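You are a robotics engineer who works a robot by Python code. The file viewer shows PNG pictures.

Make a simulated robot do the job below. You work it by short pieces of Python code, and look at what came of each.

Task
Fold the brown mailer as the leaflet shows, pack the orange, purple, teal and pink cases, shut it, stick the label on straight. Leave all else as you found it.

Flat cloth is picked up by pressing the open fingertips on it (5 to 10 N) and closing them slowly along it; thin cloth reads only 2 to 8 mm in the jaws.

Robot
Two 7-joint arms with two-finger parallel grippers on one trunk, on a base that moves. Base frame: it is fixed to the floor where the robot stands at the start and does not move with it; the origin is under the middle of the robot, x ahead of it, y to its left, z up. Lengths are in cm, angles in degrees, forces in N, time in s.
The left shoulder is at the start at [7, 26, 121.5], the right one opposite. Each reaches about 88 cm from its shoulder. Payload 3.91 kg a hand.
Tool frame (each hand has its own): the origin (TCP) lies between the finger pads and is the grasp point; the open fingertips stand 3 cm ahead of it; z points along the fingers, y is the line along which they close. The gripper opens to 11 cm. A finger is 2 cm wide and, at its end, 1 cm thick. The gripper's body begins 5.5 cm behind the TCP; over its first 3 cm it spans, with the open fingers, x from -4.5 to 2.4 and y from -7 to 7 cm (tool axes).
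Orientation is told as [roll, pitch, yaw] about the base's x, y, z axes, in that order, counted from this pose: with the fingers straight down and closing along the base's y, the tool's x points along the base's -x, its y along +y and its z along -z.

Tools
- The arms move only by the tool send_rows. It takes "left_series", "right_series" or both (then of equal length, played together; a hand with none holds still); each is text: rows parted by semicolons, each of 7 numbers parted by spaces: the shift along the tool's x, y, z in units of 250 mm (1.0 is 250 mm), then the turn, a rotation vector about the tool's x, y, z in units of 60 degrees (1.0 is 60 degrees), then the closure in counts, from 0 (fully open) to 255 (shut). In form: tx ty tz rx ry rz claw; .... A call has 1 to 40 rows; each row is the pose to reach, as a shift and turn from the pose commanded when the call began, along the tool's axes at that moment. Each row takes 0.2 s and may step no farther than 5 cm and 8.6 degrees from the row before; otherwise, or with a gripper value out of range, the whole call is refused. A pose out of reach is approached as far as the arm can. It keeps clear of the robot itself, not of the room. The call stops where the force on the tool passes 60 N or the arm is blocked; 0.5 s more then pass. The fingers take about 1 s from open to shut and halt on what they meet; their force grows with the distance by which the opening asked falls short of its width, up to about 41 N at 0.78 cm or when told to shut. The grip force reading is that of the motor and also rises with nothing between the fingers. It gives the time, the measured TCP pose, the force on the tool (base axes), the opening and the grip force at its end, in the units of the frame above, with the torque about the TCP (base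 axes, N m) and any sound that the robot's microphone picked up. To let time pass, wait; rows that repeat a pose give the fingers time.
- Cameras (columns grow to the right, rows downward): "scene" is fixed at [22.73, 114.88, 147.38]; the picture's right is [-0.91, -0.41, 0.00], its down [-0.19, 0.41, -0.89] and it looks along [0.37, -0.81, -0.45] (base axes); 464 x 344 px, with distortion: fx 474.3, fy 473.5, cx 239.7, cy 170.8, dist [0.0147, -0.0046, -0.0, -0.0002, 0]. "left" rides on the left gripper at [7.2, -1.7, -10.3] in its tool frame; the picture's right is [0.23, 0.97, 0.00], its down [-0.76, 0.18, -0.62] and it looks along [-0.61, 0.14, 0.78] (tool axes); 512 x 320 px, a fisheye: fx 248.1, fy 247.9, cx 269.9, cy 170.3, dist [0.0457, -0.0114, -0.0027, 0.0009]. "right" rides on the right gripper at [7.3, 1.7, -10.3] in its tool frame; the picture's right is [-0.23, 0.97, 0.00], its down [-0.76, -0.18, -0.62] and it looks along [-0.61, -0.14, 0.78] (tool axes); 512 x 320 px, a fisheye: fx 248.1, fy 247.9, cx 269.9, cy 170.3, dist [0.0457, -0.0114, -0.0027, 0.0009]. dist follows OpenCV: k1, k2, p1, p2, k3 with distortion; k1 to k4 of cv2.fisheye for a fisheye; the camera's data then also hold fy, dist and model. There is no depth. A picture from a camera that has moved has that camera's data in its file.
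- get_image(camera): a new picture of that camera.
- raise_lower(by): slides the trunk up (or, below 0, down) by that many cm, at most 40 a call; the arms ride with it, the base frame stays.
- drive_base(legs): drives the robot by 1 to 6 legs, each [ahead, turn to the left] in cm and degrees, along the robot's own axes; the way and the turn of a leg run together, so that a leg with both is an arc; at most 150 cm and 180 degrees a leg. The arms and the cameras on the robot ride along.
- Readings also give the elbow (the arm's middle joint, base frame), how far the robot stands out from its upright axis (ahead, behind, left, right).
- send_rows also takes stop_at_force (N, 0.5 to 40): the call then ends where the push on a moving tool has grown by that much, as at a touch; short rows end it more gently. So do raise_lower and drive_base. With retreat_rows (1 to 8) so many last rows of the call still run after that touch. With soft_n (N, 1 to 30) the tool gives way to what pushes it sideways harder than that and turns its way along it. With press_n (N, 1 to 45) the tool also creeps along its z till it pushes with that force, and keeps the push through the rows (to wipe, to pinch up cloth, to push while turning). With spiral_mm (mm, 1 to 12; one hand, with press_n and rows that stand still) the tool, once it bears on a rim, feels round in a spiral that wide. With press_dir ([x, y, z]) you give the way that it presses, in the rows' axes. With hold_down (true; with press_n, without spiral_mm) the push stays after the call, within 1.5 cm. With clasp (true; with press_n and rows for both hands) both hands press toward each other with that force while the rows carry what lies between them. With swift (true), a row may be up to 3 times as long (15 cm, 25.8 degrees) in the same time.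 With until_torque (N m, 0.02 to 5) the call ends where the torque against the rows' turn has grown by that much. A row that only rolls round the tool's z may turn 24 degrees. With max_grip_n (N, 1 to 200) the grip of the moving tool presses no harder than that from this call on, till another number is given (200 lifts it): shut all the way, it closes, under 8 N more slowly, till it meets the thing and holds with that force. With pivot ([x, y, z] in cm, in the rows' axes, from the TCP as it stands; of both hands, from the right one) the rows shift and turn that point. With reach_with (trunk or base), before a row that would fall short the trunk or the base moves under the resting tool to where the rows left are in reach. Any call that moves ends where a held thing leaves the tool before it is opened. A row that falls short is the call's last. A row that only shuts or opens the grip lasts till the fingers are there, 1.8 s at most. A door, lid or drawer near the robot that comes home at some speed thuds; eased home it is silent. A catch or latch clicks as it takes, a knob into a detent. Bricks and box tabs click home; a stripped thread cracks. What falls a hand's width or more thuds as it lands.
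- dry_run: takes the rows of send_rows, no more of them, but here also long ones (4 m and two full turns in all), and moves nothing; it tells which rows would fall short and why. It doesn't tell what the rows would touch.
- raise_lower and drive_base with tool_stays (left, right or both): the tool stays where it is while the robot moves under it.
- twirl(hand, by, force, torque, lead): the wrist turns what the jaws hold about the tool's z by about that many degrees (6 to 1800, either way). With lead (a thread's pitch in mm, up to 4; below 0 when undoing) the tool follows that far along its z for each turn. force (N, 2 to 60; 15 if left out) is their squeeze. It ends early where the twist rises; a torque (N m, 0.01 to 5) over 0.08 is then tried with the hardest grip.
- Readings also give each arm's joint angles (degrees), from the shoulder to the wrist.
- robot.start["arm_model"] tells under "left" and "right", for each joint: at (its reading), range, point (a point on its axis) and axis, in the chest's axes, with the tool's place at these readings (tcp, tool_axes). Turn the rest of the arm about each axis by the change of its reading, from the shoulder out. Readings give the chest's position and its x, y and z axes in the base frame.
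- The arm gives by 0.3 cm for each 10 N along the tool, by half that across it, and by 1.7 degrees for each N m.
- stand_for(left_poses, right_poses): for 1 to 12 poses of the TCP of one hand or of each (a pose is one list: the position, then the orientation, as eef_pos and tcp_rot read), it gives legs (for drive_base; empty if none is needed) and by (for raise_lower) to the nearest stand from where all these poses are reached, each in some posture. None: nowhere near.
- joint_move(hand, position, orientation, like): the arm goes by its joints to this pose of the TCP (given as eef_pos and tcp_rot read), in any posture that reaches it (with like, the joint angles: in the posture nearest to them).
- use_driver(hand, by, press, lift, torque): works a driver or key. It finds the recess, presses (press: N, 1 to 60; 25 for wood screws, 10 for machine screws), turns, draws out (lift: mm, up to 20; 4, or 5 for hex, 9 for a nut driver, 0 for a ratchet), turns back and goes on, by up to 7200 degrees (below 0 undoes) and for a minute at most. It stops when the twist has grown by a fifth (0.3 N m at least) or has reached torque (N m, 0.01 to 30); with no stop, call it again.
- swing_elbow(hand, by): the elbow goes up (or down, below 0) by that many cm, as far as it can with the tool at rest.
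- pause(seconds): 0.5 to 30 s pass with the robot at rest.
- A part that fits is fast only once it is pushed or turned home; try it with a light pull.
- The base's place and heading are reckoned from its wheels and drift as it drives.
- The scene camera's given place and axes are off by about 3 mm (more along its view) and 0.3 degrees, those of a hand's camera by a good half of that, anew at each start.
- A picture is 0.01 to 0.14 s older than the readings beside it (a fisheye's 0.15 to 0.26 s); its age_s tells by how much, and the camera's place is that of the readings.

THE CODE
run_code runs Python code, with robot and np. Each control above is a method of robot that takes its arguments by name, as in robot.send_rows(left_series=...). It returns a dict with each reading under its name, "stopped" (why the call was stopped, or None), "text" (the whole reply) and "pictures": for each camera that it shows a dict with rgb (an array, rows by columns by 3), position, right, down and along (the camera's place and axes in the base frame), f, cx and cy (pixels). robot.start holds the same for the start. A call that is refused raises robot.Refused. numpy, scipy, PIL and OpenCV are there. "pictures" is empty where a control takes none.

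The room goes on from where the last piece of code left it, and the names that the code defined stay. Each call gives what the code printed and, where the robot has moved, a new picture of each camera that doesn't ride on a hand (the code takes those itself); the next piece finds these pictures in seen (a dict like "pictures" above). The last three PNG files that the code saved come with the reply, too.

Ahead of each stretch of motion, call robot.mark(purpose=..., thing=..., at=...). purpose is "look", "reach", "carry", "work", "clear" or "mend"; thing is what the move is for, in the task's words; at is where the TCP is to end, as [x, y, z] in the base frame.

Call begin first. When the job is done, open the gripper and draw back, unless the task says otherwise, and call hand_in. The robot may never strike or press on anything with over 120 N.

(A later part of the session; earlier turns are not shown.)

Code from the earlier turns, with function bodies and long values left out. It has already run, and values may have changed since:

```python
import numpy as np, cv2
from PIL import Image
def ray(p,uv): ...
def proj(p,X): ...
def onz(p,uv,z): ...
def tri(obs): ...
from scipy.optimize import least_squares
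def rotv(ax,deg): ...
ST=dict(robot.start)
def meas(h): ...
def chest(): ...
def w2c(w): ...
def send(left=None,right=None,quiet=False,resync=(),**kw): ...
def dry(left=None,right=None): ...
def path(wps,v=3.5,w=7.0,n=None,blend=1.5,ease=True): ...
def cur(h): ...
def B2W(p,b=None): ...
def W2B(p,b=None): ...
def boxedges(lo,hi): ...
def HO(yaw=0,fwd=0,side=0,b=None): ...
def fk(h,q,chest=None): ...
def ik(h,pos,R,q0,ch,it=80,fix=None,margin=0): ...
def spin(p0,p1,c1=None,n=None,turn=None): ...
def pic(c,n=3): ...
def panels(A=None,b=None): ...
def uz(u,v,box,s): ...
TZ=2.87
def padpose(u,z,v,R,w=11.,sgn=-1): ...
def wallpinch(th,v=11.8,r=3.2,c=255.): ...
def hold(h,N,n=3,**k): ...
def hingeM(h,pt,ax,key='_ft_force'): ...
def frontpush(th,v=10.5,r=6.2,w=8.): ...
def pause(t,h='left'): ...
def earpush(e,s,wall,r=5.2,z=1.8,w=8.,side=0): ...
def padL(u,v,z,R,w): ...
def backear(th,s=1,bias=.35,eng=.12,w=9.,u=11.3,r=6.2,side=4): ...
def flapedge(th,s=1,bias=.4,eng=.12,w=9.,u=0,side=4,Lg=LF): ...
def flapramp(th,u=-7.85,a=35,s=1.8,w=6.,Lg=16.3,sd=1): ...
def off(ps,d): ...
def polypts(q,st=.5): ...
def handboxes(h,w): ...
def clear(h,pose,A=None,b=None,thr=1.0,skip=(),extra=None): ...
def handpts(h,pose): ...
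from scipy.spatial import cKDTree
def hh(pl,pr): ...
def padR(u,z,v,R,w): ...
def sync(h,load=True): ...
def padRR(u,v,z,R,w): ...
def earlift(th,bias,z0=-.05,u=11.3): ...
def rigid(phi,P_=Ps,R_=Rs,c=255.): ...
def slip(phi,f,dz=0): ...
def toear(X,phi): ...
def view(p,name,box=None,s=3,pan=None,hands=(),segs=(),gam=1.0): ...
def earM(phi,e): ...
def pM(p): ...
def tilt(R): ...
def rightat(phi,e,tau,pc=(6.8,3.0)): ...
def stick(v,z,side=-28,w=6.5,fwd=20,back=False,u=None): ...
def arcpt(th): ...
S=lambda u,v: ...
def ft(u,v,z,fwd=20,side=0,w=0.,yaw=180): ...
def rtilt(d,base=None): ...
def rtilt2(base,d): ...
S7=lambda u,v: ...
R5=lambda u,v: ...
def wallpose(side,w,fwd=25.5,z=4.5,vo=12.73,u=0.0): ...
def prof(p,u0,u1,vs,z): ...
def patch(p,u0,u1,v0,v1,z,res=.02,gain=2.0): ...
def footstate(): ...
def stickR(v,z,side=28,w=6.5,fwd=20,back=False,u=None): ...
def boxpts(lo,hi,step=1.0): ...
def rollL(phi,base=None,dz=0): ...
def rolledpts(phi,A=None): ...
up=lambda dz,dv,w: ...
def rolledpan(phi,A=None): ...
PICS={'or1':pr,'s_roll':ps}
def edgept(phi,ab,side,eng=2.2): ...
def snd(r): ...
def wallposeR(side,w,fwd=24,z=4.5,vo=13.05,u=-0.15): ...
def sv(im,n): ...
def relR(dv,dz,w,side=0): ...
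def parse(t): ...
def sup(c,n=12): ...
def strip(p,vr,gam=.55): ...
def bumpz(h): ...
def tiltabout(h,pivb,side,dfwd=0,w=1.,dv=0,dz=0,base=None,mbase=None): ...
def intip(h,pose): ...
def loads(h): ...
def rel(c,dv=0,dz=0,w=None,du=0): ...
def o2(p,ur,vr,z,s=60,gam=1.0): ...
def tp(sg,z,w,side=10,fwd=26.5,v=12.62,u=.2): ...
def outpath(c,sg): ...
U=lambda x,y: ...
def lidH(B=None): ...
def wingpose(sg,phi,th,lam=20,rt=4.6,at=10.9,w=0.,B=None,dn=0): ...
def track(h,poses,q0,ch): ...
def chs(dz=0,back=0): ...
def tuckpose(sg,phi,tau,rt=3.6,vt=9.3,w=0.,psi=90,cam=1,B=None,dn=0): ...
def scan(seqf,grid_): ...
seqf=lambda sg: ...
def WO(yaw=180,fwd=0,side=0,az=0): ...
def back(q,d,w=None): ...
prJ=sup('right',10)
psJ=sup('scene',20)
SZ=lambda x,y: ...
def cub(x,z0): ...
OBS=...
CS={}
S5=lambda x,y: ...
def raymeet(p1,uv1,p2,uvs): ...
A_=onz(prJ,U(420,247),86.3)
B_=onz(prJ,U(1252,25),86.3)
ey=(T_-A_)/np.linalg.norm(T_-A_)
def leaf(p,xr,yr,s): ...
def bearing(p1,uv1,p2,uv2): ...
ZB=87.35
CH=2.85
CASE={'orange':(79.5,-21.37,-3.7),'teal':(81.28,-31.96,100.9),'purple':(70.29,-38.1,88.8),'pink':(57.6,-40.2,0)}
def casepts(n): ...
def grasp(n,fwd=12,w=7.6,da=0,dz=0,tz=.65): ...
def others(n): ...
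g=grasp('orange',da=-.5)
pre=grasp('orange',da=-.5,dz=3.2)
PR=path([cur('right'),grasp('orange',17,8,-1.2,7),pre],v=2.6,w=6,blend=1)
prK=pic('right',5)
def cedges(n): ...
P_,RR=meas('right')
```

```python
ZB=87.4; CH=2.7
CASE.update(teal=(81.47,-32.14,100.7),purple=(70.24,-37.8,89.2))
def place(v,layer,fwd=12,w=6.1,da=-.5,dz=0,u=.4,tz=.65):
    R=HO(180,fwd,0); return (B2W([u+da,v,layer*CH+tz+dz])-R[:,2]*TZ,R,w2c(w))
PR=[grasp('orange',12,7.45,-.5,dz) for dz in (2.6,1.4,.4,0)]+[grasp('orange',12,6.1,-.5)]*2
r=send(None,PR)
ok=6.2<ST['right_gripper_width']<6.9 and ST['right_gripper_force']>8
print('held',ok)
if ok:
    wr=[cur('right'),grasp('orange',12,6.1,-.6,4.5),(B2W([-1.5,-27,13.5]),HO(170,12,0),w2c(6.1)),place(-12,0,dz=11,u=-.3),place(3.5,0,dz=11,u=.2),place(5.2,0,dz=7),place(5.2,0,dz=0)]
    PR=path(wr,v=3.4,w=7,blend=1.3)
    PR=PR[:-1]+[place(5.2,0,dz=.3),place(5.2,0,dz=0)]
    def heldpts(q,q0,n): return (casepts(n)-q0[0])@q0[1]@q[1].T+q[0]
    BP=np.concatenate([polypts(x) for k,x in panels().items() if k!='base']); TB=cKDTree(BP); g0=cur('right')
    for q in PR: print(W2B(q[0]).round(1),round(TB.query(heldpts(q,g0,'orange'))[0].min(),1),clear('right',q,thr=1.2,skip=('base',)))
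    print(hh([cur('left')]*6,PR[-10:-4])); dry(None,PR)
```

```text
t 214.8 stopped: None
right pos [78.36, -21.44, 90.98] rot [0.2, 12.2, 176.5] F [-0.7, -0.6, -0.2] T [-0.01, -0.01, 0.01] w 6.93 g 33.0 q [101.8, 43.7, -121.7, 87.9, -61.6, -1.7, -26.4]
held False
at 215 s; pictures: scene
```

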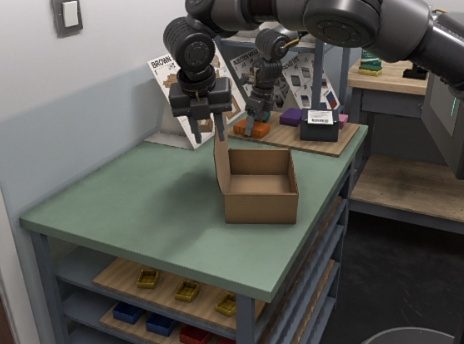

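```python
prK2=pic('right',3); view(prK2,'a.png',s=2,segs=cedges('orange')+cedges('teal'))
wr=[cur('right'),grasp('orange',12,6.1,-.6,4.5),(B2W([-1.5,-27,13.5]),HO(170,12,0),w2c(6.1)),place(-12,0,dz=11,u=-.3),place(3.5,0,dz=11,u=.2),place(5.2,0,dz=7),place(5.2,0,dz=0)]
PR=path(wr,v=3.4,w=7,blend=1.3)
PR=PR[:-1]+[place(5.2,0,dz=.3),place(5.2,0,dz=0)]
def heldpts(q,q0,n): return (casepts(n)-q0[0])@q0[1]@q[1].T+q[0]
BP=np.concatenate([polypts(x) for k,x in panels().items() if k!='base']); TB=cKDTree(BP); g0=cur('right')
for q in PR: print(W2B(q[0]).round(1),round(TB.query(heldpts(q,g0,'orange'))[0].min(),1),clear('right',q,thr=1.2,skip=('base',)))
print(hh([cur('left')]*6,PR[-10:-4])); dry(None,PR)
```

```text
[  1.1 -40.6   6.2] 21.8 []
[  0.9 -39.8   8.9] 20.2 []
[  0.4 -37.   10.1] 17.6 []
[ -0.2 -33.9  11.2] 14.6 []
[ -0.8 -30.9  12.2] 11.3 []
[ -1.3 -27.8  13.2] 8.2 []
[ -1.5 -24.7  13.6] 5.6 []
[ -1.5 -21.4  13.9] 4.2 []
[ -1.4 -18.1  14.1] 3.4 []
[ -1.4 -14.9  14.3] 3.1 []
[ -1.4 -11.6  14.4] 3.2 []
[-1.3 -8.3 14.5] 3.2 []
[-1.2 -5.1 14.5] 4.0 []
[-1.1 -1.8 14.5] 3.8 []
[-1.   1.4 14.4] 3.7 []
[-0.8  3.9 13.2] 3.5 []
[-0.7  5.  10.3] 3.1 []
[-0.7  5.2  7.1] 2.8 []
[-0.7  5.2  4.6] 2.6 []
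[-0.7  5.2  3.8] 2.5 ['rail/sL:1.1', 'rail/iL:1.1']
[-0.7  5.2  3.5] 2.5 ['rail/sL:0.9', 'rail/iL:0.9']
[21.6, 18.6, 15.7, 13.0, 11.2, 10.4]
every row is in reach
at 215 s; pictures: scene, a.png
```

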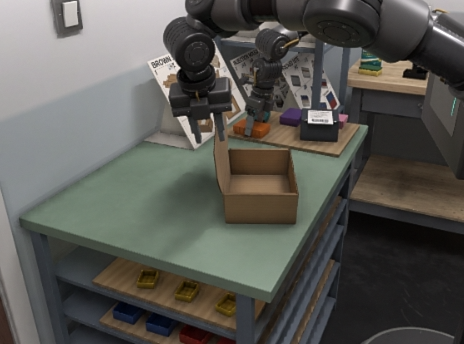

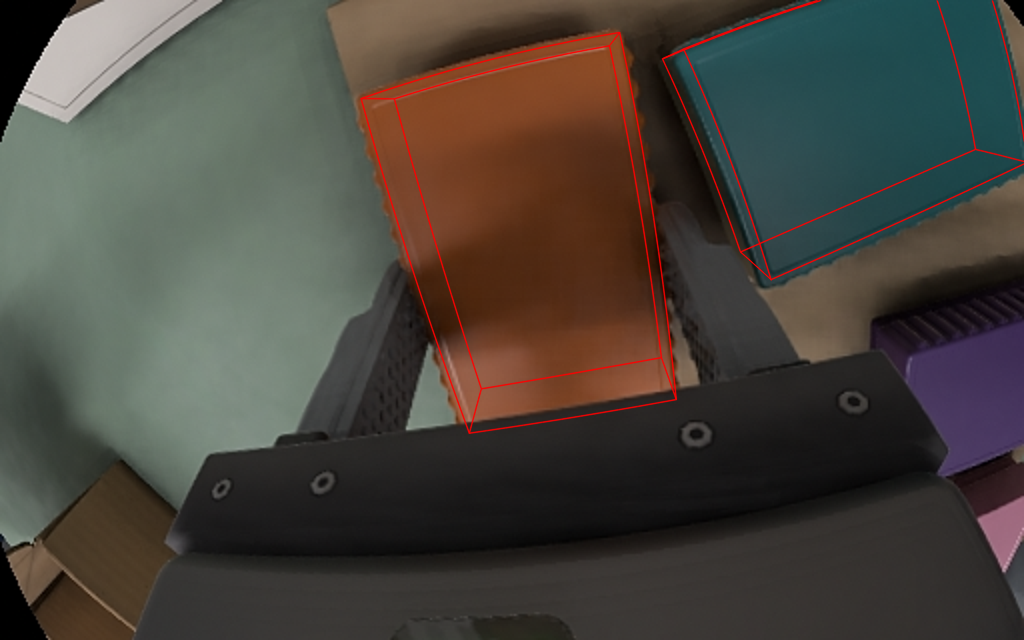

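```python
robot.mark(purpose='carry',thing='orange case',at=PR[-1][0].round(1).tolist())
r=send(None,PR); snd(r); print(W2B(meas('right')[0]))
prL=pic('right',3); view(prL,'a.png',s=2,pan=panels())
```

```text
t 219.2 stopped: None
right pos [58.97, 20.38, 90.17] rot [0.1, 12.2, -157.4] F [0.3, 0.1, 1.8] T [-0.05, -0.02, 0.0] w 6.93 g 33.2 q [99.1, -9.4, -115.5, 85.1, -63.5, -1.0, -1.7]
SOUND: []
[-0.66  5.34  3.73]
at 219 s; pictures: scene, a.png
```

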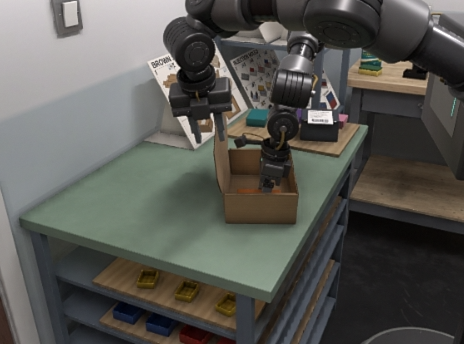

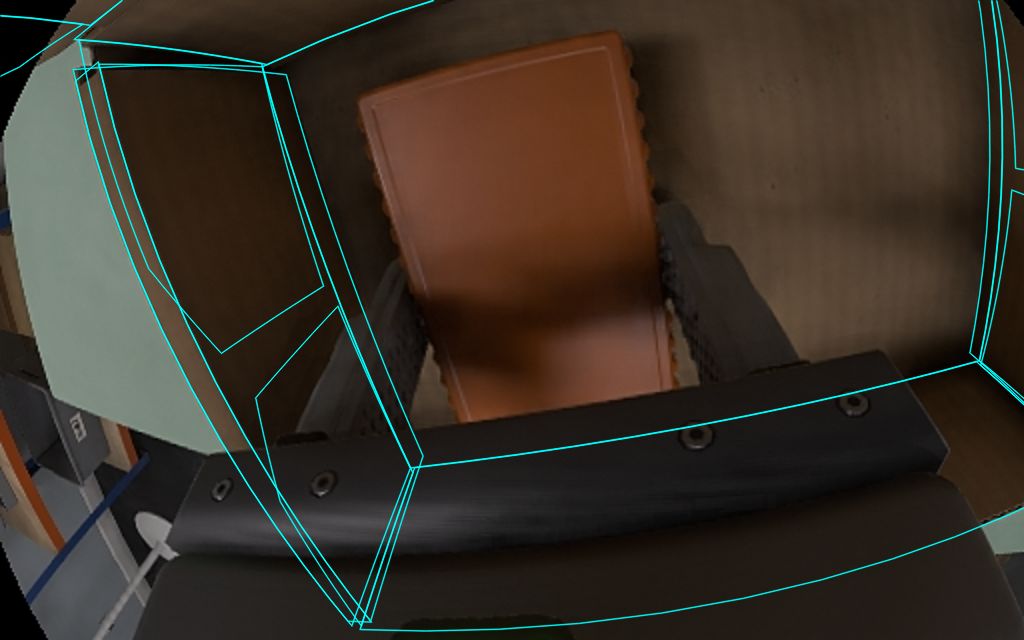

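```python
DISP=boxpts((0,-13.5,0),(11.8,2.2,7.3),.7)@rotv([0,0,1],15.5).T+[51.4,-25.1,87.4]
POST=np.concatenate([boxpts((64,-53,80),(67.5,-49.3,150),1),boxpts((64,-53,105),(110,-49.3,111),1)])
def armclear(h,poses,q3=-118):
    q=np.array(ST[h+'_joint angles'],float); out=[]; T=cKDTree(POST)
    for p,R,c in poses:
        q0=q.copy(); q0[2]=q3; q,e1,e2=ik(h,p,R,q0,chest(),60,fix=2)
        if e1>.1: q,e1,e2=ik(h,p,R,q,chest(),60)
        P_,RR,pts,ax=fk(h,q,chest()); chain=[pts[1],pts[3],pts[5],P_-RR[:,2]*12]
        X=np.concatenate([np.linspace(a,b,12) for a,b in zip(chain,chain[1:])]); out.append(round(T.query(X)[0].min(),1))
    return out,pts[3].round(),q.round()
CASE['purple']=(70.24,-37.8,89.2-180)
def ex(n,gone=()): return {**{k:casepts(k) for k in CASE if k!=n and k not in gone},'disp':DISP,'post':POST}
gp=grasp('purple',12,7.9,-.5)
print(clear('right',gp,thr=3,extra=ex('purple',('orange',))),armclear('right',[gp]))
wr=[place(5.2,0,w=7.9),place(5.2,0,w=7.9,dz=6.5),place(2.5,0,w=7.9,dz=10.5,u=0),(B2W([-1.5,-10,14.8]),HO(165,12,0),w2c(7.9)),(B2W([-3,-27,15.5]),HO(125,8,-8),w2c(7.9)),grasp('purple',12,7.9,-2,9),grasp('purple',12,7.9,-.5,3.3)]
PR=[place(5.2,0,w=7.9)]+path(wr,v=3.6,w=7.5,blend=1.3)
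for q in PR: print(W2B(q[0]).round(1),q[0].round(1),clear('right',q,thr=1.5,skip=('base',),extra=ex('purple',('orange',))))
print(armclear('right',PR)); dry(None,PR)
```

```text
['fin-/teal:2.7', 'tip+/pink:2.2', 'fin+/pink:1.8', 'tip+/disp:0.3', 'fin+/disp:-0.6', 'rail/disp:0.9', 'bump/disp:2.2'] ([np.float64(9.5)], array([ 53., -45., 124.]), array([ 102.,   59., -118.,   93.,  -81.,   -3.,   49.]))
[-0.7  5.2  3.5] [59.  20.2 89.9] ['fin-/sL:1.0', 'rail/sL:0.9', 'fin-/iL:1.0', 'rail/iL:0.9']
[-0.7  5.2  5.4] [59.  20.2 91.9] ['fin-/sL:1.0', 'fin-/iL:1.0']
[-0.7  5.1  9. ] [59.  20.1 95.4] ['fin-/sL:1.4', 'fin-/iL:1.4']
[-0.9  3.7 12.1] [59.4 18.8 98.5] []
[-1.1  1.1 14. ] [ 60.2  16.3 100.4] []
[-1.3 -2.4 14.3] [ 61.4  13.  100.7] []
[-1.4 -5.9 14.5] [ 62.7   9.7 101. ] []
[-1.5 -9.5 14.8] [ 63.9   6.4 101.2] []
[ -1.7 -12.7  14.9] [ 65.    3.3 101.4] []
[ -2.  -15.9  15. ] [ 65.9   0.2 101.5] []
[ -2.3 -19.1  15.2] [ 66.9  -2.8 101.6] []
[ -2.6 -22.3  15.3] [ 67.9  -5.9 101.7] []
[ -2.9 -25.5  15.4] [ 68.8  -8.9 101.9] []
[ -3.6 -28.6  15.4] [ 69.4 -12.  101.8] []
[ -4.7 -31.5  15.1] [ 69.5 -15.1 101.5] []
[ -5.8 -34.4  14.8] [ 69.6 -18.2 101.3] []
[ -6.9 -37.3  14.6] [ 69.7 -21.4 101. ] []
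[ -7.9 -40.2  14.3] [ 69.9 -24.5 100.8] []
[ -9.  -43.2  14.1] [ 70.  -27.6 100.5] []
[-10.1 -46.1  13.8] [ 70.1 -30.7 100.2] []
[-11.2 -48.9  13.5] [ 70.2 -33.8  99.9] []
[-11.9 -50.7  11.5] [ 70.3 -35.7  97.9] ['tip+/disp:0.1']
[-12.2 -51.4   8.9] [ 70.3 -36.4  95.4] ['tip+/disp:0.1', 'fin+/disp:0.3']
[-12.3 -51.7   7.7] [ 70.3 -36.7  94.2] ['tip+/disp:0.3', 'fin+/disp:-0.2']
([np.float64(44.1), np.float64(44.1), np.float64(44.1), np.float64(43.4), np.float64(41.7), np.float64(39.0), np.float64(35.8), np.float64(32.4), np.float64(29.7), np.float64(27.4), np.float64(25.1), np.float64(22.9), np.float64(20.8), np.float64(18.8), np.float64(16.9), np.float64(15.2), np.float64(13.7), np.float64(12.6), np.float64(12.3), np.float64(12.0), np.float64(11.3), np.float64(10.3), np.float64(9.8), np.float64(9.6)], array([ 53., -46., 126.]), array([ 107.,   59., -119.,   94.,  -84.,   -0.,   50.]))
every row is in reach
at 219 s; pictures: scene
```

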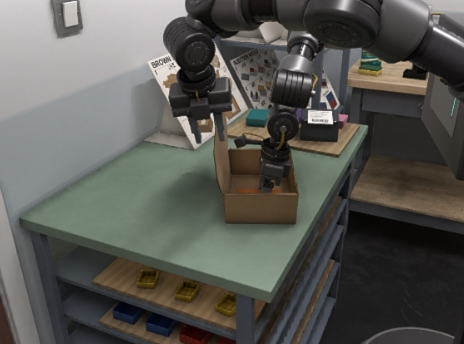

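```python
fb1=onz(psJ,SZ(905,472),87.4); fb2=onz(psJ,SZ(1345,500),87.4); print(fb1,fb2)
def onvert(p,uv,xy):
    d=ray(p,uv); o=p['position']; t=(np.array(xy)-o[:2])@d[:2]/(d[:2]@d[:2]); return o+d*t
print(onvert(psJ,SZ(915,245),fb1[:2]),onvert(psJ,SZ(1368,262),fb2[:2]))
for z in (94.3,95,96): print(z,'rear',onz(psJ,SZ(922,102),z).round(1),onz(psJ,SZ(1355,108),z).round(1),'label',[onz(psJ,SZ(*a),z).round(1) for a in ((995,283),(1300,297),(1283,132),(995,120))])
wr=[place(5.2,0,w=7.9),place(5.2,0,w=7.9,dz=6.5),place(2.5,0,w=7.9,dz=10.5,u=0),(B2W([-1.5,-10,14.8]),HO(165,12,0),w2c(7.9)),(B2W([-3,-27,15.5]),HO(125,8,-8),w2c(7.9)),grasp('purple',12,7.9,-1.2,9)]
PR=[place(5.2,0,w=7.9)]+path(wr,v=3.6,w=7.5,blend=1.3)
robot.mark(purpose='reach',thing='purple case',at=PR[-1][0].round(1).tolist())
r=send(None,PR); print(ST['right_elbow'])
prM=pic('right',5)
view(prM,'a.png',s=3,segs=cedges('teal')+cedges('purple')+cedges('pink'))
```

```text
[ 62.79 -22.5   87.4 ] [ 51.46 -25.34  87.4 ]
[ 62.88 -22.47  93.92] [ 51.47 -25.34  94.17]
94.3 rear [ 65.8 -32.5  94.3] [ 54.6 -36.8  94.3] label [array([ 59.9, -19.6,  94.3]), array([ 52.4, -21.8,  94.3]), array([ 55.9, -34.1,  94.3]), array([ 63.5, -31.8,  94.3])]
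95 rear [ 65.3 -30.5  95. ] [ 54.2 -34.8  95. ] label [array([ 59.4, -17.9,  95. ]), array([ 52., -20.,  95.]), array([ 55.5, -32.1,  95. ]), array([ 63. , -29.9,  95. ])]
96 rear [ 64.5 -27.7  96. ] [ 53.6 -31.9  96. ] label [array([ 58.7, -15.3,  96. ]), array([ 51.5, -17.4,  96. ]), array([ 54.9, -29.3,  96. ]), array([ 62.2, -27.1,  96. ])]
t 224.7 stopped: None
right pos [70.24, -35.95, 99.95] rot [-0.1, 11.9, 89.3] F [-0.8, 0.0, 0.2] T [-0.05, 0.0, -0.02] w 7.92 g 0.1 q [122.1, 55.3, -133.2, 97.2, -81.7, 8.2, 52.2]
[52.28, -44.6, 132.0]
at 225 s; pictures: scene, a.png
```

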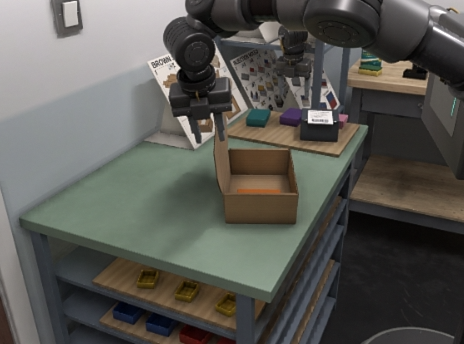

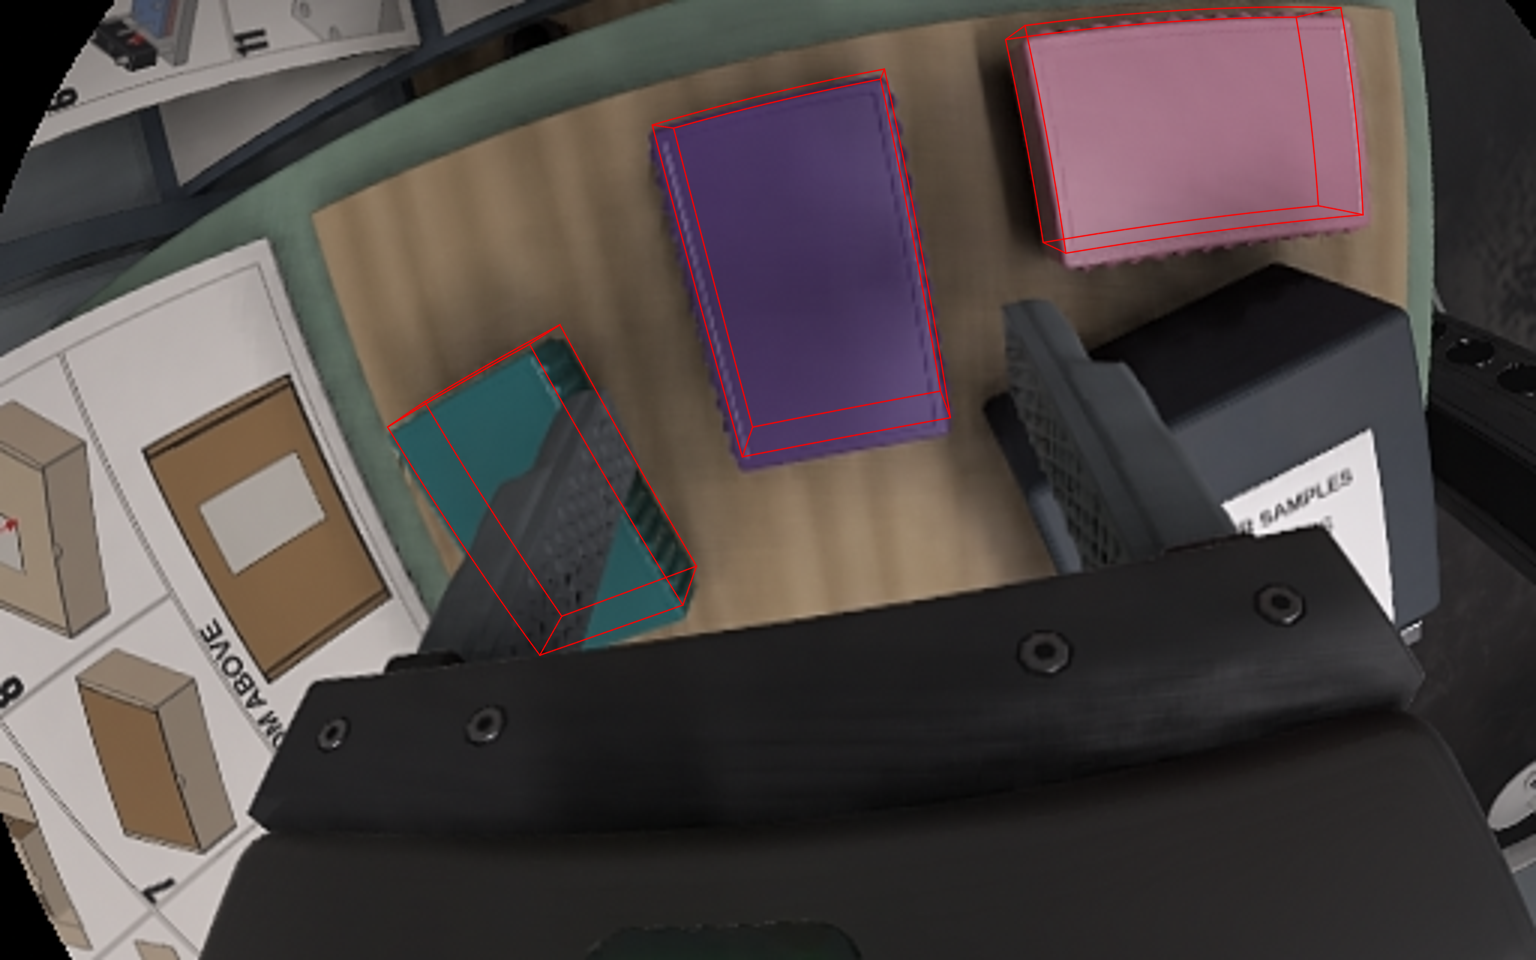

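```python
PICS['M']=prM
print('disp rear bottom',onz(prM,U(985,402),87.4).round(2),onz(prM,U(1278,263),87.4).round(2))
a=onz(prM,U(1278,263),87.4); print('rear top (front side)',onvert(prM,U(1405,308),a[:2]).round(2), tri([(prM,U(1405,308)),(psJ,SZ(1355,108))]), tri([(prM,U(1030,490)),(psJ,SZ(922,102))]))
print('label rear corner',tri([(prM,U(1371,430)),(psJ,SZ(1283,132))]))
print('purple',[onz(prM,U(*a),90.1).round(2) for a in ((650,130),(882,78),(948,432),(740,470))])
print('pink',[onz(prM,U(*a),90.1).round(2) for a in ((1024,37),(1350,17),(1366,226),(1066,268))])
print('teal',[onz(prM,U(*a),90.1).round(2) for a in ((387,430),(528,350),(684,620))])
Image.fromarray(leaf(prM,(20,44),(-1,22),45)).save('a.png')
```

```text
disp rear bottom [ 65.56 -31.84  87.4 ] [ 54.25 -35.01  87.4 ]
rear top (front side) [ 54.24 -35.04  94.52] (array([ 54.32, -35.15,  94.8 ]), [array([ 1.3, -0.4]), array([-0.3,  0.2])]) (array([ 65.6 , -31.85,  94.53]), [array([-0.4,  0.2]), array([0.1, 0. ])])
label rear corner (array([ 55.53, -31.9 ,  95.01]), [array([ 1.1, -0.3]), array([-0.3,  0.1])])
purple [array([ 73.56, -42.91,  90.1 ]), array([ 66.98, -42.71,  90.1 ]), array([ 67.15, -32.09,  90.1 ]), array([ 73.8 , -32.21,  90.1 ])]
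pink [array([ 62.89, -43.17,  90.1 ]), array([ 52.08, -43.19,  90.1 ]), array([ 52.28, -36.51,  90.1 ]), array([ 62.85, -36.45,  90.1 ])]
teal [array([ 85.75, -36.52,  90.1 ]), array([ 79.31, -37.68,  90.1 ]), array([ 77.42, -26.99,  90.1 ])]
Traceback (most recent call last):
  File "code154", line 8, in <module>
    Image.fromarray(leaf(prM,(20,44),(-1,22),45)).save('a.png')
                    ~~~~^^^^^^^^^^^^^^^^^^^^^^^^
  File "code144", line 14, in leaf
    X,Y=np.meshgrid(np.arange(xr[0],xr[1],1/s),np.arange(yr[1],yr[0],-1/s)); uv=proj(p,A_+X[...,None]*ex+Y[...,None]*ey).astype(np.float32)
                                                                                          ~~~~~~~~~~~^~~
TypeError: unsupported operand type(s) for *: 'float' and 'function'
at 225 s; pictures: none, as the robot has not moved
```

```python
exf=ex; 
DISP=boxpts((0,-10,0),(11.75,0,7.3),.5)@rotv([0,0,1],15).T+[51.5,-25.3,87.4]
CASE.update(purple=(70.35,-37.65,88.9-180),pink=(57.52,-39.95,-180.),teal=(81.5,-32.1,100.7-180))
gp=grasp('purple',12,7.92,-.5); print(clear('right',gp,thr=3,extra=exf('purple',('orange',))))
PR=path([cur('right'),grasp('purple',12,7.92,-.5,4),gp],v=2.6,blend=.8); PR=[(p,R,cur('right')[2]) for p,R,c in PR]+[grasp('purple',12,6.35,-.5)]*2
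r=send(None,PR); print(ST['right_elbow'])
ok=6.5<ST['right_gripper_width']<7.2 and ST['right_gripper_force']>12; print('held',ok)
W_=6.35
wr=[cur('right'),grasp('purple',12,W_,-.7,6),grasp('purple',12,W_,-3,10),(B2W([-3.5,-29,15.3]),HO(125,8,-8),w2c(W_)),place(-14,0,w=W_,dz=11.3,u=-.6),place(-6.2,0,w=W_,dz=10.5,u=.2),place(-5.2,0,w=W_,dz=7),place(-5.2,0,w=W_,dz=0)]
PR=path(wr,v=3.4,w=7.3,blend=1.2); PR=PR[:-1]+[place(-5.2,0,w=W_,dz=.35),place(-5.2,0,w=W_,dz=0.05)]
TB=cKDTree(np.concatenate([BP,DISP,casepts('teal')])); g0=cur('right')
for q in PR: print(W2B(q[0]).round(1),round(TB.query(heldpts(q,g0,'purple'))[0].min(),1),clear('right',q,thr=1.2,skip=('base',),extra={'disp':DISP}))
dry(None,PR)
```

```text
['fin-/teal:2.6', 'tip+/pink:2.4', 'fin+/pink:2.0', 'fin+/disp:2.1', 'rail/disp:1.2', 'bump/disp:2.4']
t 227.1 stopped: None
right pos [70.56, -36.53, 91.27] rot [0.0, 12.0, 88.8] F [-0.2, -0.4, -0.1] T [0.03, -0.01, 0.02] w 6.94 g 24.2 q [109.8, 55.5, -133.0, 93.8, -72.5, 2.1, 52.6]
[53.81, -43.92, 127.25]
held True
[-12.1 -51.5   6.3] 1.7 []
[-12.  -51.3   9.6] 1.7 []
[-11.6 -50.2  12.6] 1.9 []
[-10.8 -48.4  14.4] 3.1 []
[ -9.9 -46.   14.6] 3.3 []
[ -9.  -43.5  14.7] 3.7 []
[ -8.  -41.1  14.8] 3.9 []
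[ -7.1 -38.7  14.9] 4.1 []
[ -6.2 -36.2  15. ] 4.9 []
[ -5.3 -33.8  15.1] 6.0 []
[ -4.4 -31.3  15.2] 7.6 []
[ -3.6 -29.   15.3] 9.3 []
[ -3.3 -26.9  15.2] 9.7 []
[ -3.  -25.   15.2] 8.0 []
[ -2.8 -23.   15.1] 6.5 []
[ -2.5 -21.   15. ] 5.1 []
[ -2.3 -19.   14.9] 4.2 []
[ -2.1 -17.1  14.9] 3.7 []
[ -1.8 -15.1  14.8] 3.6 []
[ -1.5 -12.5  14.6] 3.4 []
[-1.2 -9.2 14.3] 3.0 []
[-0.9 -6.4 13.4] 3.1 []
[-0.7 -5.3 10.4] 3.1 []
[-0.7 -5.2  7.1] 2.8 []
[-0.7 -5.2  4.6] 2.6 []
[-0.7 -5.2  3.8] 2.5 ['rail/sR:1.2', 'rail/iR:1.1']
[-0.7 -5.2  3.5] 2.5 ['rail/sR:1.0', 'rail/iR:0.9']
every row is in reach
at 227 s; pictures: scene
```

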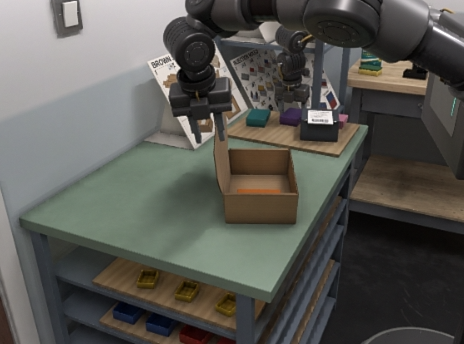

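```python
PR=PR[:-2]+[place(-5.2,0,w=W_,dz=.5),place(-5.2,0,w=W_,dz=0.2)]
robot.mark(purpose='carry',thing='purple case',at=PR[-1][0].round(1).tolist())
r=send(None,PR); snd(r); print(W2B(meas('right')[0]))
prL=pic('right',3); view(prL,'a.png',s=2,pan=panels())
# plan teal and pink
def place2(v,layer,yaw=180,fwd=12,w=6.35,da=-.5,dz=0,u=.4,tz=.65):
    R=HO(yaw,fwd,0); sgn=1 if yaw==180 else -1
    return (B2W([u+sgn*da,v,layer*CH+tz+dz])-R[:,2]*TZ,R,w2c(w))
q=np.array(ST['right_joint angles'])
for nm,seq in (('teal->yaw0 right',spin(cur('right'),grasp('teal',0,7.9,0),turn=-102)+spin(grasp('teal',0,7.9,0),place2(-5.2,1,0,0,da=0),turn=-78)),('teal->yaw0 left',spin(cur('right'),grasp('teal',0,7.9,0),turn=-102)+spin(grasp('teal',0,7.9,0),place2(5.2,1,0,0,da=0),turn=-78)),('pink',spin(cur('right'),grasp('pink',12,7.9,-2.3),turn=-203))):
    o=track('right',seq,q,chest()); print(nm,o[-1][0].round(),max(e for _,e,_ in o).round(2))
print(armclear('right',spin(cur('right'),grasp('pink',12,7.9,-2.3),turn=-203),-125))
print(clear('right',grasp('pink',12,7.8,-2.3),thr=3,extra={'disp':DISP,'post':POST}))
```

```text
t 233.0 stopped: None
right pos [63.01, 10.68, 90.2] rot [0.0, 12.0, -157.4] F [0.2, 1.0, 0.2] T [0.01, -0.01, 0.02] w 6.94 g 24.3 q [103.3, 3.8, -122.6, 98.0, -56.2, -2.9, -3.7]
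SOUND: []
[-0.68 -5.17  3.76]
teal->yaw0 right [  93.    6. -101.   81.  -80.    5.  159.] 0.01
teal->yaw0 left [  93.  -10. -101.   67.  -81.    7.  160.] 0.02
pink [ 111.   72. -129.  102.  -79.   11.  133.] 0.01
([np.float64(38.0), np.float64(33.7), np.float64(27.7), np.float64(20.1), np.float64(12.8), np.float64(11.2), np.float64(7.6)], array([ 47., -52., 124.]), array([ 108.,   72., -125.,  102.,  -81.,   10.,  133.]))
['tip+/disp:1.1', 'fin+/disp:0.7', 'rail/disp:1.8']
at 233 s; pictures: scene, a.png
```

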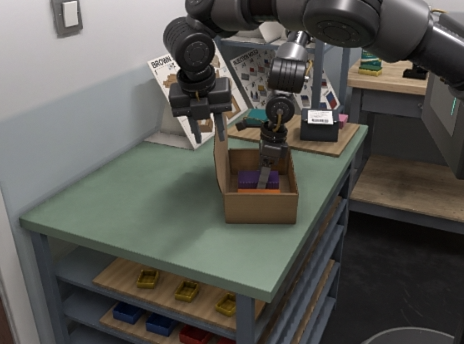

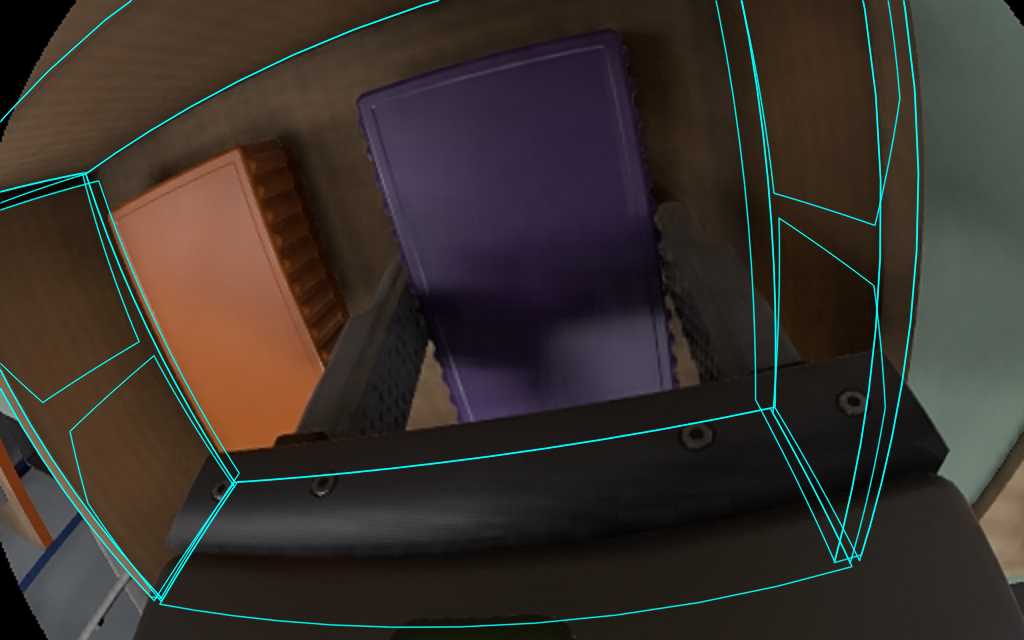

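```python
gt=grasp('teal',0,7.9,0,tz=.5)
wr=[place(-5.2,0,w=7.9,dz=.2),place(-5.2,0,w=7.9,dz=6.5),place(-7.5,0,w=7.9,dz=10.5,u=0),(B2W([-1.2,-21,14.8]),HO(160,9,0),w2c(7.9)),(B2W([-1,-38,13.5]),HO(112,3,0),w2c(7.9)),grasp('teal',0,7.9,0,5.2),grasp('teal',0,7.9,0,3.2)]
PR=[wr[0]]+path(wr,v=3.6,w=7.5,blend=1.2)
LEAF=A_+np.stack(np.meshgrid(np.arange(0,43,1.),np.arange(0,30,1.)),-1).reshape(-1,2)@np.array([(B_-A_)/np.linalg.norm(B_-A_),ey])
for q in PR: print(W2B(q[0]).round(1),clear('right',q,thr=1.5,skip=('base',),extra={'disp':DISP,'post':POST,'leaf':LEAF,'teal':casepts('teal')}))
print(armclear('right',PR[-5:],-125),clear('right',gt,thr=5,extra={'leaf':LEAF,'post':POST})); dry(None,PR)
robot.mark(purpose='reach',thing='teal case',at=gt[0].round(1).tolist())
r=send(None,PR); print(ST['right_elbow'],meas('right')[0]-cur('right')[0])
prM=pic('right',4)
view(prM,'a.png',s=2,segs=cedges('teal')+cedges('pink'))
```

```text
[-0.7 -5.2  3.7] ['fin+/sR:1.0', 'rail/sR:1.1', 'fin+/iR:1.0', 'rail/iR:1.0']
[-0.7 -5.2  5.6] ['fin+/sR:1.0', 'fin+/iR:1.0']
[-0.7 -5.3  9.1] ['tip+/sR:1.4', 'fin+/sR:1.4', 'tip+/iR:1.4', 'fin+/iR:1.4']
[-0.9 -6.6 12.3] ['tip+/sR:1.4', 'tip+/iR:1.4']
[-1.1 -9.2 14. ] []
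[ -1.1 -12.7  14.3] []
[ -1.2 -16.2  14.5] []
[ -1.2 -19.7  14.7] []
[ -1.2 -22.7  14.7] []
[ -1.1 -25.3  14.5] []
[ -1.1 -27.9  14.3] []
[ -1.1 -30.5  14.1] []
[ -1.1 -33.1  13.9] []
[ -1.  -35.6  13.7] []
[ -1.  -38.3  13.4] []
[ -0.8 -41.3  12.6] []
[ -0.6 -44.2  11.8] []
[ -0.4 -47.2  10.9] []
[ -0.3 -50.2  10.1] []
[ -0.2 -51.6   8.8] []
[ -0.2 -51.8   7.7] ['tip+/teal:1.2', 'tip-/teal:1.2']
([np.float64(13.5), np.float64(13.3), np.float64(13.2), np.float64(13.3), np.float64(13.3)], array([ 58., -37., 126.]), array([ 102.,   43., -125.,   59.,  -71.,   21.,   22.])) ['tip-/leaf:4.7']
every row is in reach
t 237.9 stopped: None
right pos [81.48, -32.07, 94.22] rot [0.0, -0.2, 100.7] F [-0.3, -0.9, 0.7] T [0.03, 0.0, -0.04] w 7.93 g 0.0 q [104.7, 42.6, -130.1, 60.6, -68.3, 24.0, 24.1]
[58.44, -36.59, 126.87] [-0.02  0.03  0.1 ]
at 238 s; pictures: scene, a.png
```

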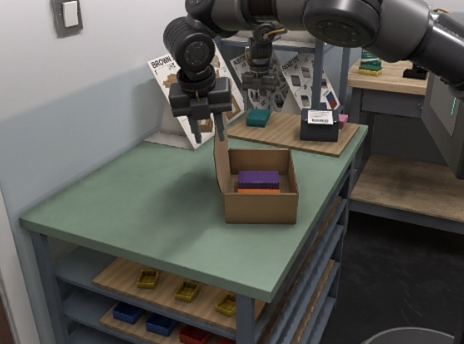

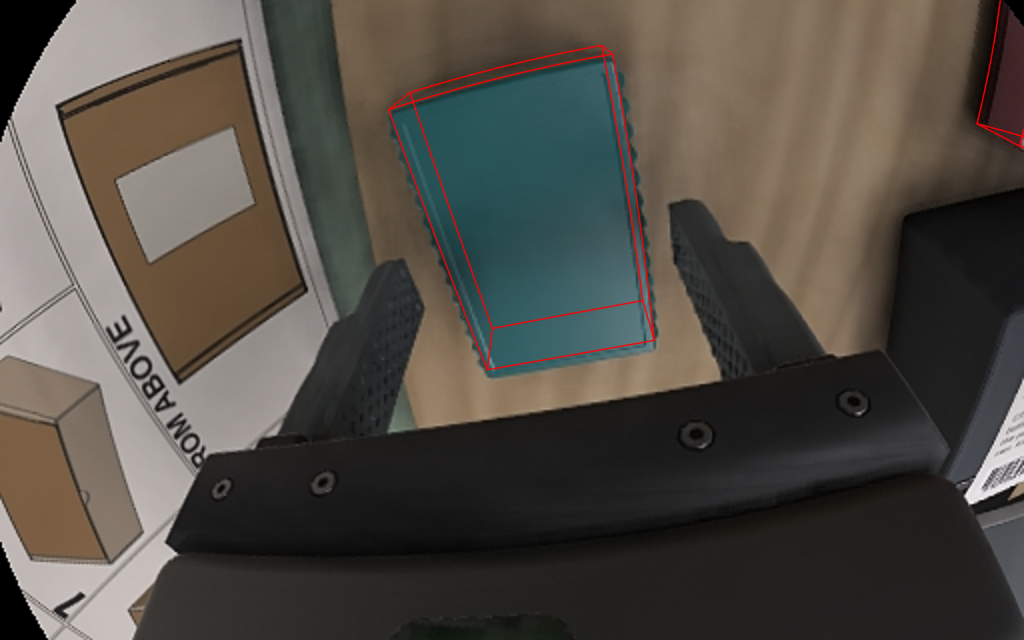

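```python
PICS['leaf']=prM
gt=grasp('teal',0,7.9,-.25,tz=.5)
PR=[grasp('teal',0,7.9,-.25,dz,tz=.5) for dz in (2.4,1.2,.3,0)]+[grasp('teal',0,W_,-.25,tz=.5)]*2
r=send(None,PR); ez=(meas('right')[0]-cur('right')[0])[2]; print(ez)
ok=6.5<ST['right_gripper_width']<7.2 and ST['right_gripper_force']>12; print('held',ok)
P2=lambda v,dz,u=.4: place2(v,1,0,0,W_,0,dz,u,.5)
wr=[cur('right'),grasp('teal',0,W_,-.5,4.5,tz=.5),(B2W([-1,-37,12.8]),HO(58,0,0),w2c(W_)),(B2W([-1.2,-16,14.6]),HO(24,0,0),w2c(W_)),P2(2.5,8,0),P2(5.2,4.5),P2(5.2,0)]
PR=path(wr,v=3.5,w=7.3,blend=1.3); PR=PR[:-1]+[P2(5.2,.4),P2(5.2,0.05)]
TB=cKDTree(np.concatenate([BP,DISP])); g0=cur('right')
for q in PR: print(W2B(q[0]).round(1),round(TB.query(heldpts(q,g0,'teal'))[0].min(),1),clear('right',q,thr=1.2,skip=('base',),extra={'disp':DISP}))
print(hh([cur('left')]*6,PR[-8:-2])); dry(None,PR)
```

```text
t 240.3 stopped: None
right pos [81.63, -32.01, 91.01] rot [0.0, 0.1, 100.8] F [-0.3, 0.2, 0.6] T [0.02, 0.0, -0.02] w 6.91 g 24.6 q [98.6, 42.7, -125.1, 58.0, -67.8, 20.4, 22.7]
0.23999999999999488
held True
[ -0.1 -51.4   6.2] 12.4 []
[ -0.1 -50.3   8.9] 12.2 []
[ -0.3 -47.1  10. ] 11.1 []
[ -0.5 -43.8  10.9] 9.4 []
[ -0.8 -40.5  11.8] 8.4 []
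[ -1.  -37.2  12.7] 7.5 []
[ -1.  -33.7  13.1] 6.7 []
[ -1.1 -30.3  13.4] 7.4 []
[ -1.1 -26.8  13.7] 8.4 []
[ -1.1 -23.4  14. ] 5.7 []
[ -1.2 -20.   14.3] 3.6 []
[ -1.2 -16.5  14.5] 3.4 []
[ -1.  -13.1  14.5] 3.4 []
[-0.8 -9.6 14.4] 3.3 []
[-0.6 -6.2 14.3] 3.5 []
[-0.3 -2.7 14.2] 3.8 []
[-0.1  0.7 14.1] 4.0 []
[ 0.2  3.5 12.7] 3.4 []
[0.4 5.1 9.8] 3.2 []
[0.4 5.2 7.3] 3.1 []
[0.4 5.2 6.5] 3.0 []
[0.4 5.2 6.1] 3.0 []
[16.8, 13.9, 11.2, 9.5, 8.0, 7.9]
every row is in reach
at 240 s; pictures: scene
```

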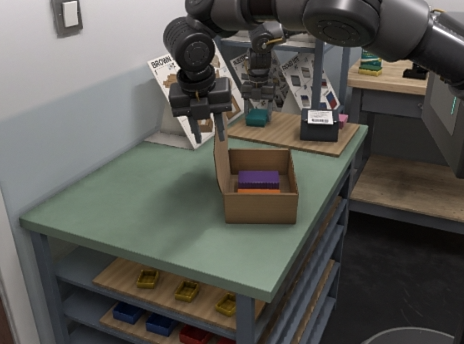

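```python
robot.mark(purpose='carry',thing='teal case',at=PR[-1][0].round(1).tolist())
r=send(None,PR); snd(r); print(W2B(meas('right')[0]))
prL=pic('right',3); view(prL,'a.png',s=2,pan=panels())
```

```text
t 245.0 stopped: None
right pos [60.15, 20.44, 92.95] rot [-0.1, -0.2, 22.8] F [0.3, -0.5, 1.1] T [0.04, 0.01, 0.02] w 6.91 g 24.3 q [99.9, -10.9, -113.1, 71.5, -69.1, 16.8, 166.7]
SOUND: []
[0.46 4.94 6.51]
at 245 s; pictures: scene, a.png
```

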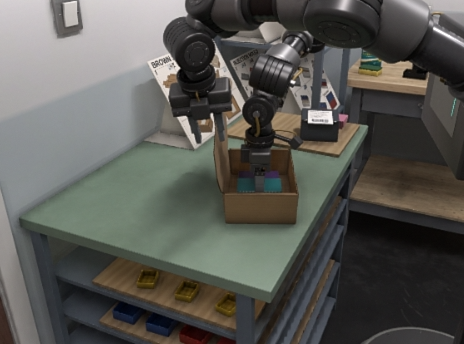

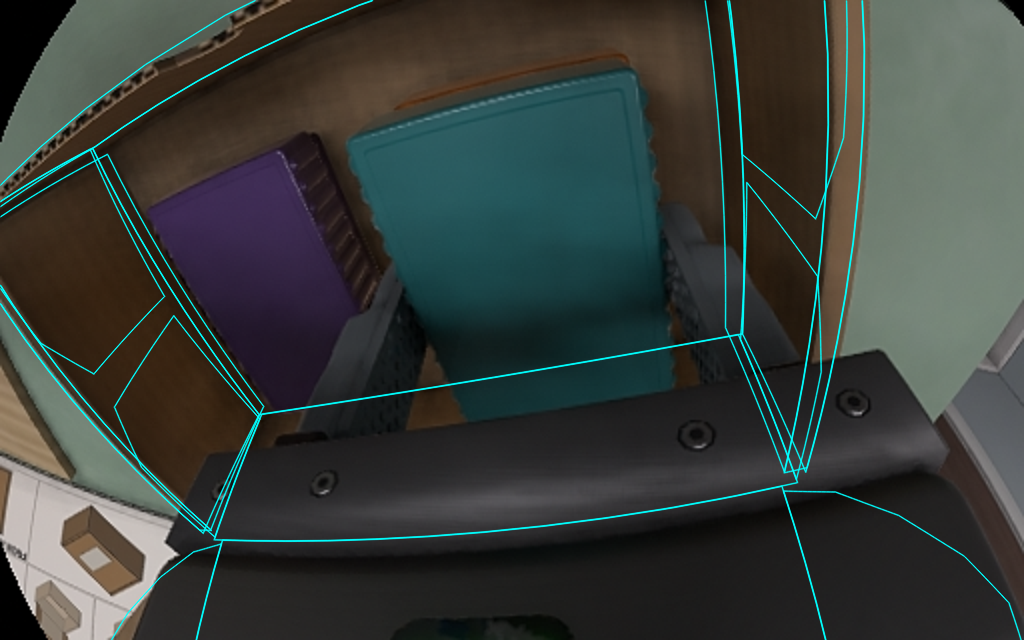

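```python
gk=lambda dz,w=7.8: grasp('pink',3,w,-2.6,dz,tz=.5)
P2w=lambda v,dz,u=.4: place2(v,1,0,0,7.8,0,dz,u,.5)
wr=[P2w(5.2,.05),P2w(5.2,4.2),P2w(2.5,8,0),(B2W([-3,-14,15]),HO(-6,1,0),w2c(7.8)),(np.array([62.5,-24,101.5]),WO(180,2,0,-174),w2c(7.8)),gk(10),gk(7.8)]
PR=[wr[0]]+path(wr,v=3.8,w=7.5,blend=1.3)
for q in PR: print(W2B(q[0]).round(1),clear('right',q,thr=1.5,skip=('base',),extra={'disp':DISP,'post':POST}))
print(armclear('right',PR[-6:]+[gk(4),gk(0)],-125)); dry(None,PR)
robot.mark(purpose='reach',thing='pink case',at=gk(0)[0].round(1).tolist())
r=send(None,PR); print(ST['right_elbow'],meas('right')[0]-cur('right')[0])
prM=pic('right',4); P_,RR=meas('right')
dsegs=[(np.array([*a,z]),np.array([*b,z])) for a,b in (((65.6,-31.85),(54.25,-35.05)),((54.25,-35.05),(51.46,-25.3))) for z in (87.4,94.6)]
view(prM,'a.png',s=3,segs=cedges('pink')+dsegs)
```

```text
[0.4 5.2 6.1] ['fin+/sL:1.0', 'fin+/iL:1.0']
[0.4 5.2 8.2] ['fin+/sL:1.1', 'fin+/iL:1.1']
[ 0.3  4.2 11.6] []
[-0.1  1.7 13.9] []
[-0.8 -1.9 14.3] []
[-1.5 -5.5 14.5] []
[-2.1 -9.2 14.7] []
[ -2.8 -12.8  14.9] []
[ -4.2 -16.3  15. ] []
[ -5.8 -19.6  15. ] []
[ -7.5 -23.   15. ] []
[ -9.2 -26.3  15. ] []
[-10.9 -29.6  15. ] []
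[-12.5 -33.   15. ] []
[-14.2 -36.3  15. ] []
[-16.1 -39.5  14.9] []
[-18.  -42.8  14.8] []
[-19.9 -46.   14.6] []
[-21.8 -49.1  14.4] []
[-22.7 -50.6  13.3] []
[-22.8 -50.8  12.1] []
([np.float64(13.0), np.float64(12.6), np.float64(11.8), np.float64(10.3), np.float64(9.3), np.float64(9.2), np.float64(9.1), np.float64(9.0)], array([ 44., -54., 123.]), array([ 111.,   78., -125.,  110.,  -77.,    2.,  136.]))
every row is in reach
t 249.9 stopped: None
right pos [60.34, -40.11, 98.78] rot [-0.1, 3.1, 0.1] F [0.4, 0.5, 0.4] T [0.01, 0.01, 0.0] w 7.85 g 0.1 q [141.2, 75.1, -145.4, 113.0, -82.7, 10.8, 138.2]
[42.79, -53.93, 128.58] [ 0.07 -0.16  0.21]
at 250 s; pictures: scene, a.png
```

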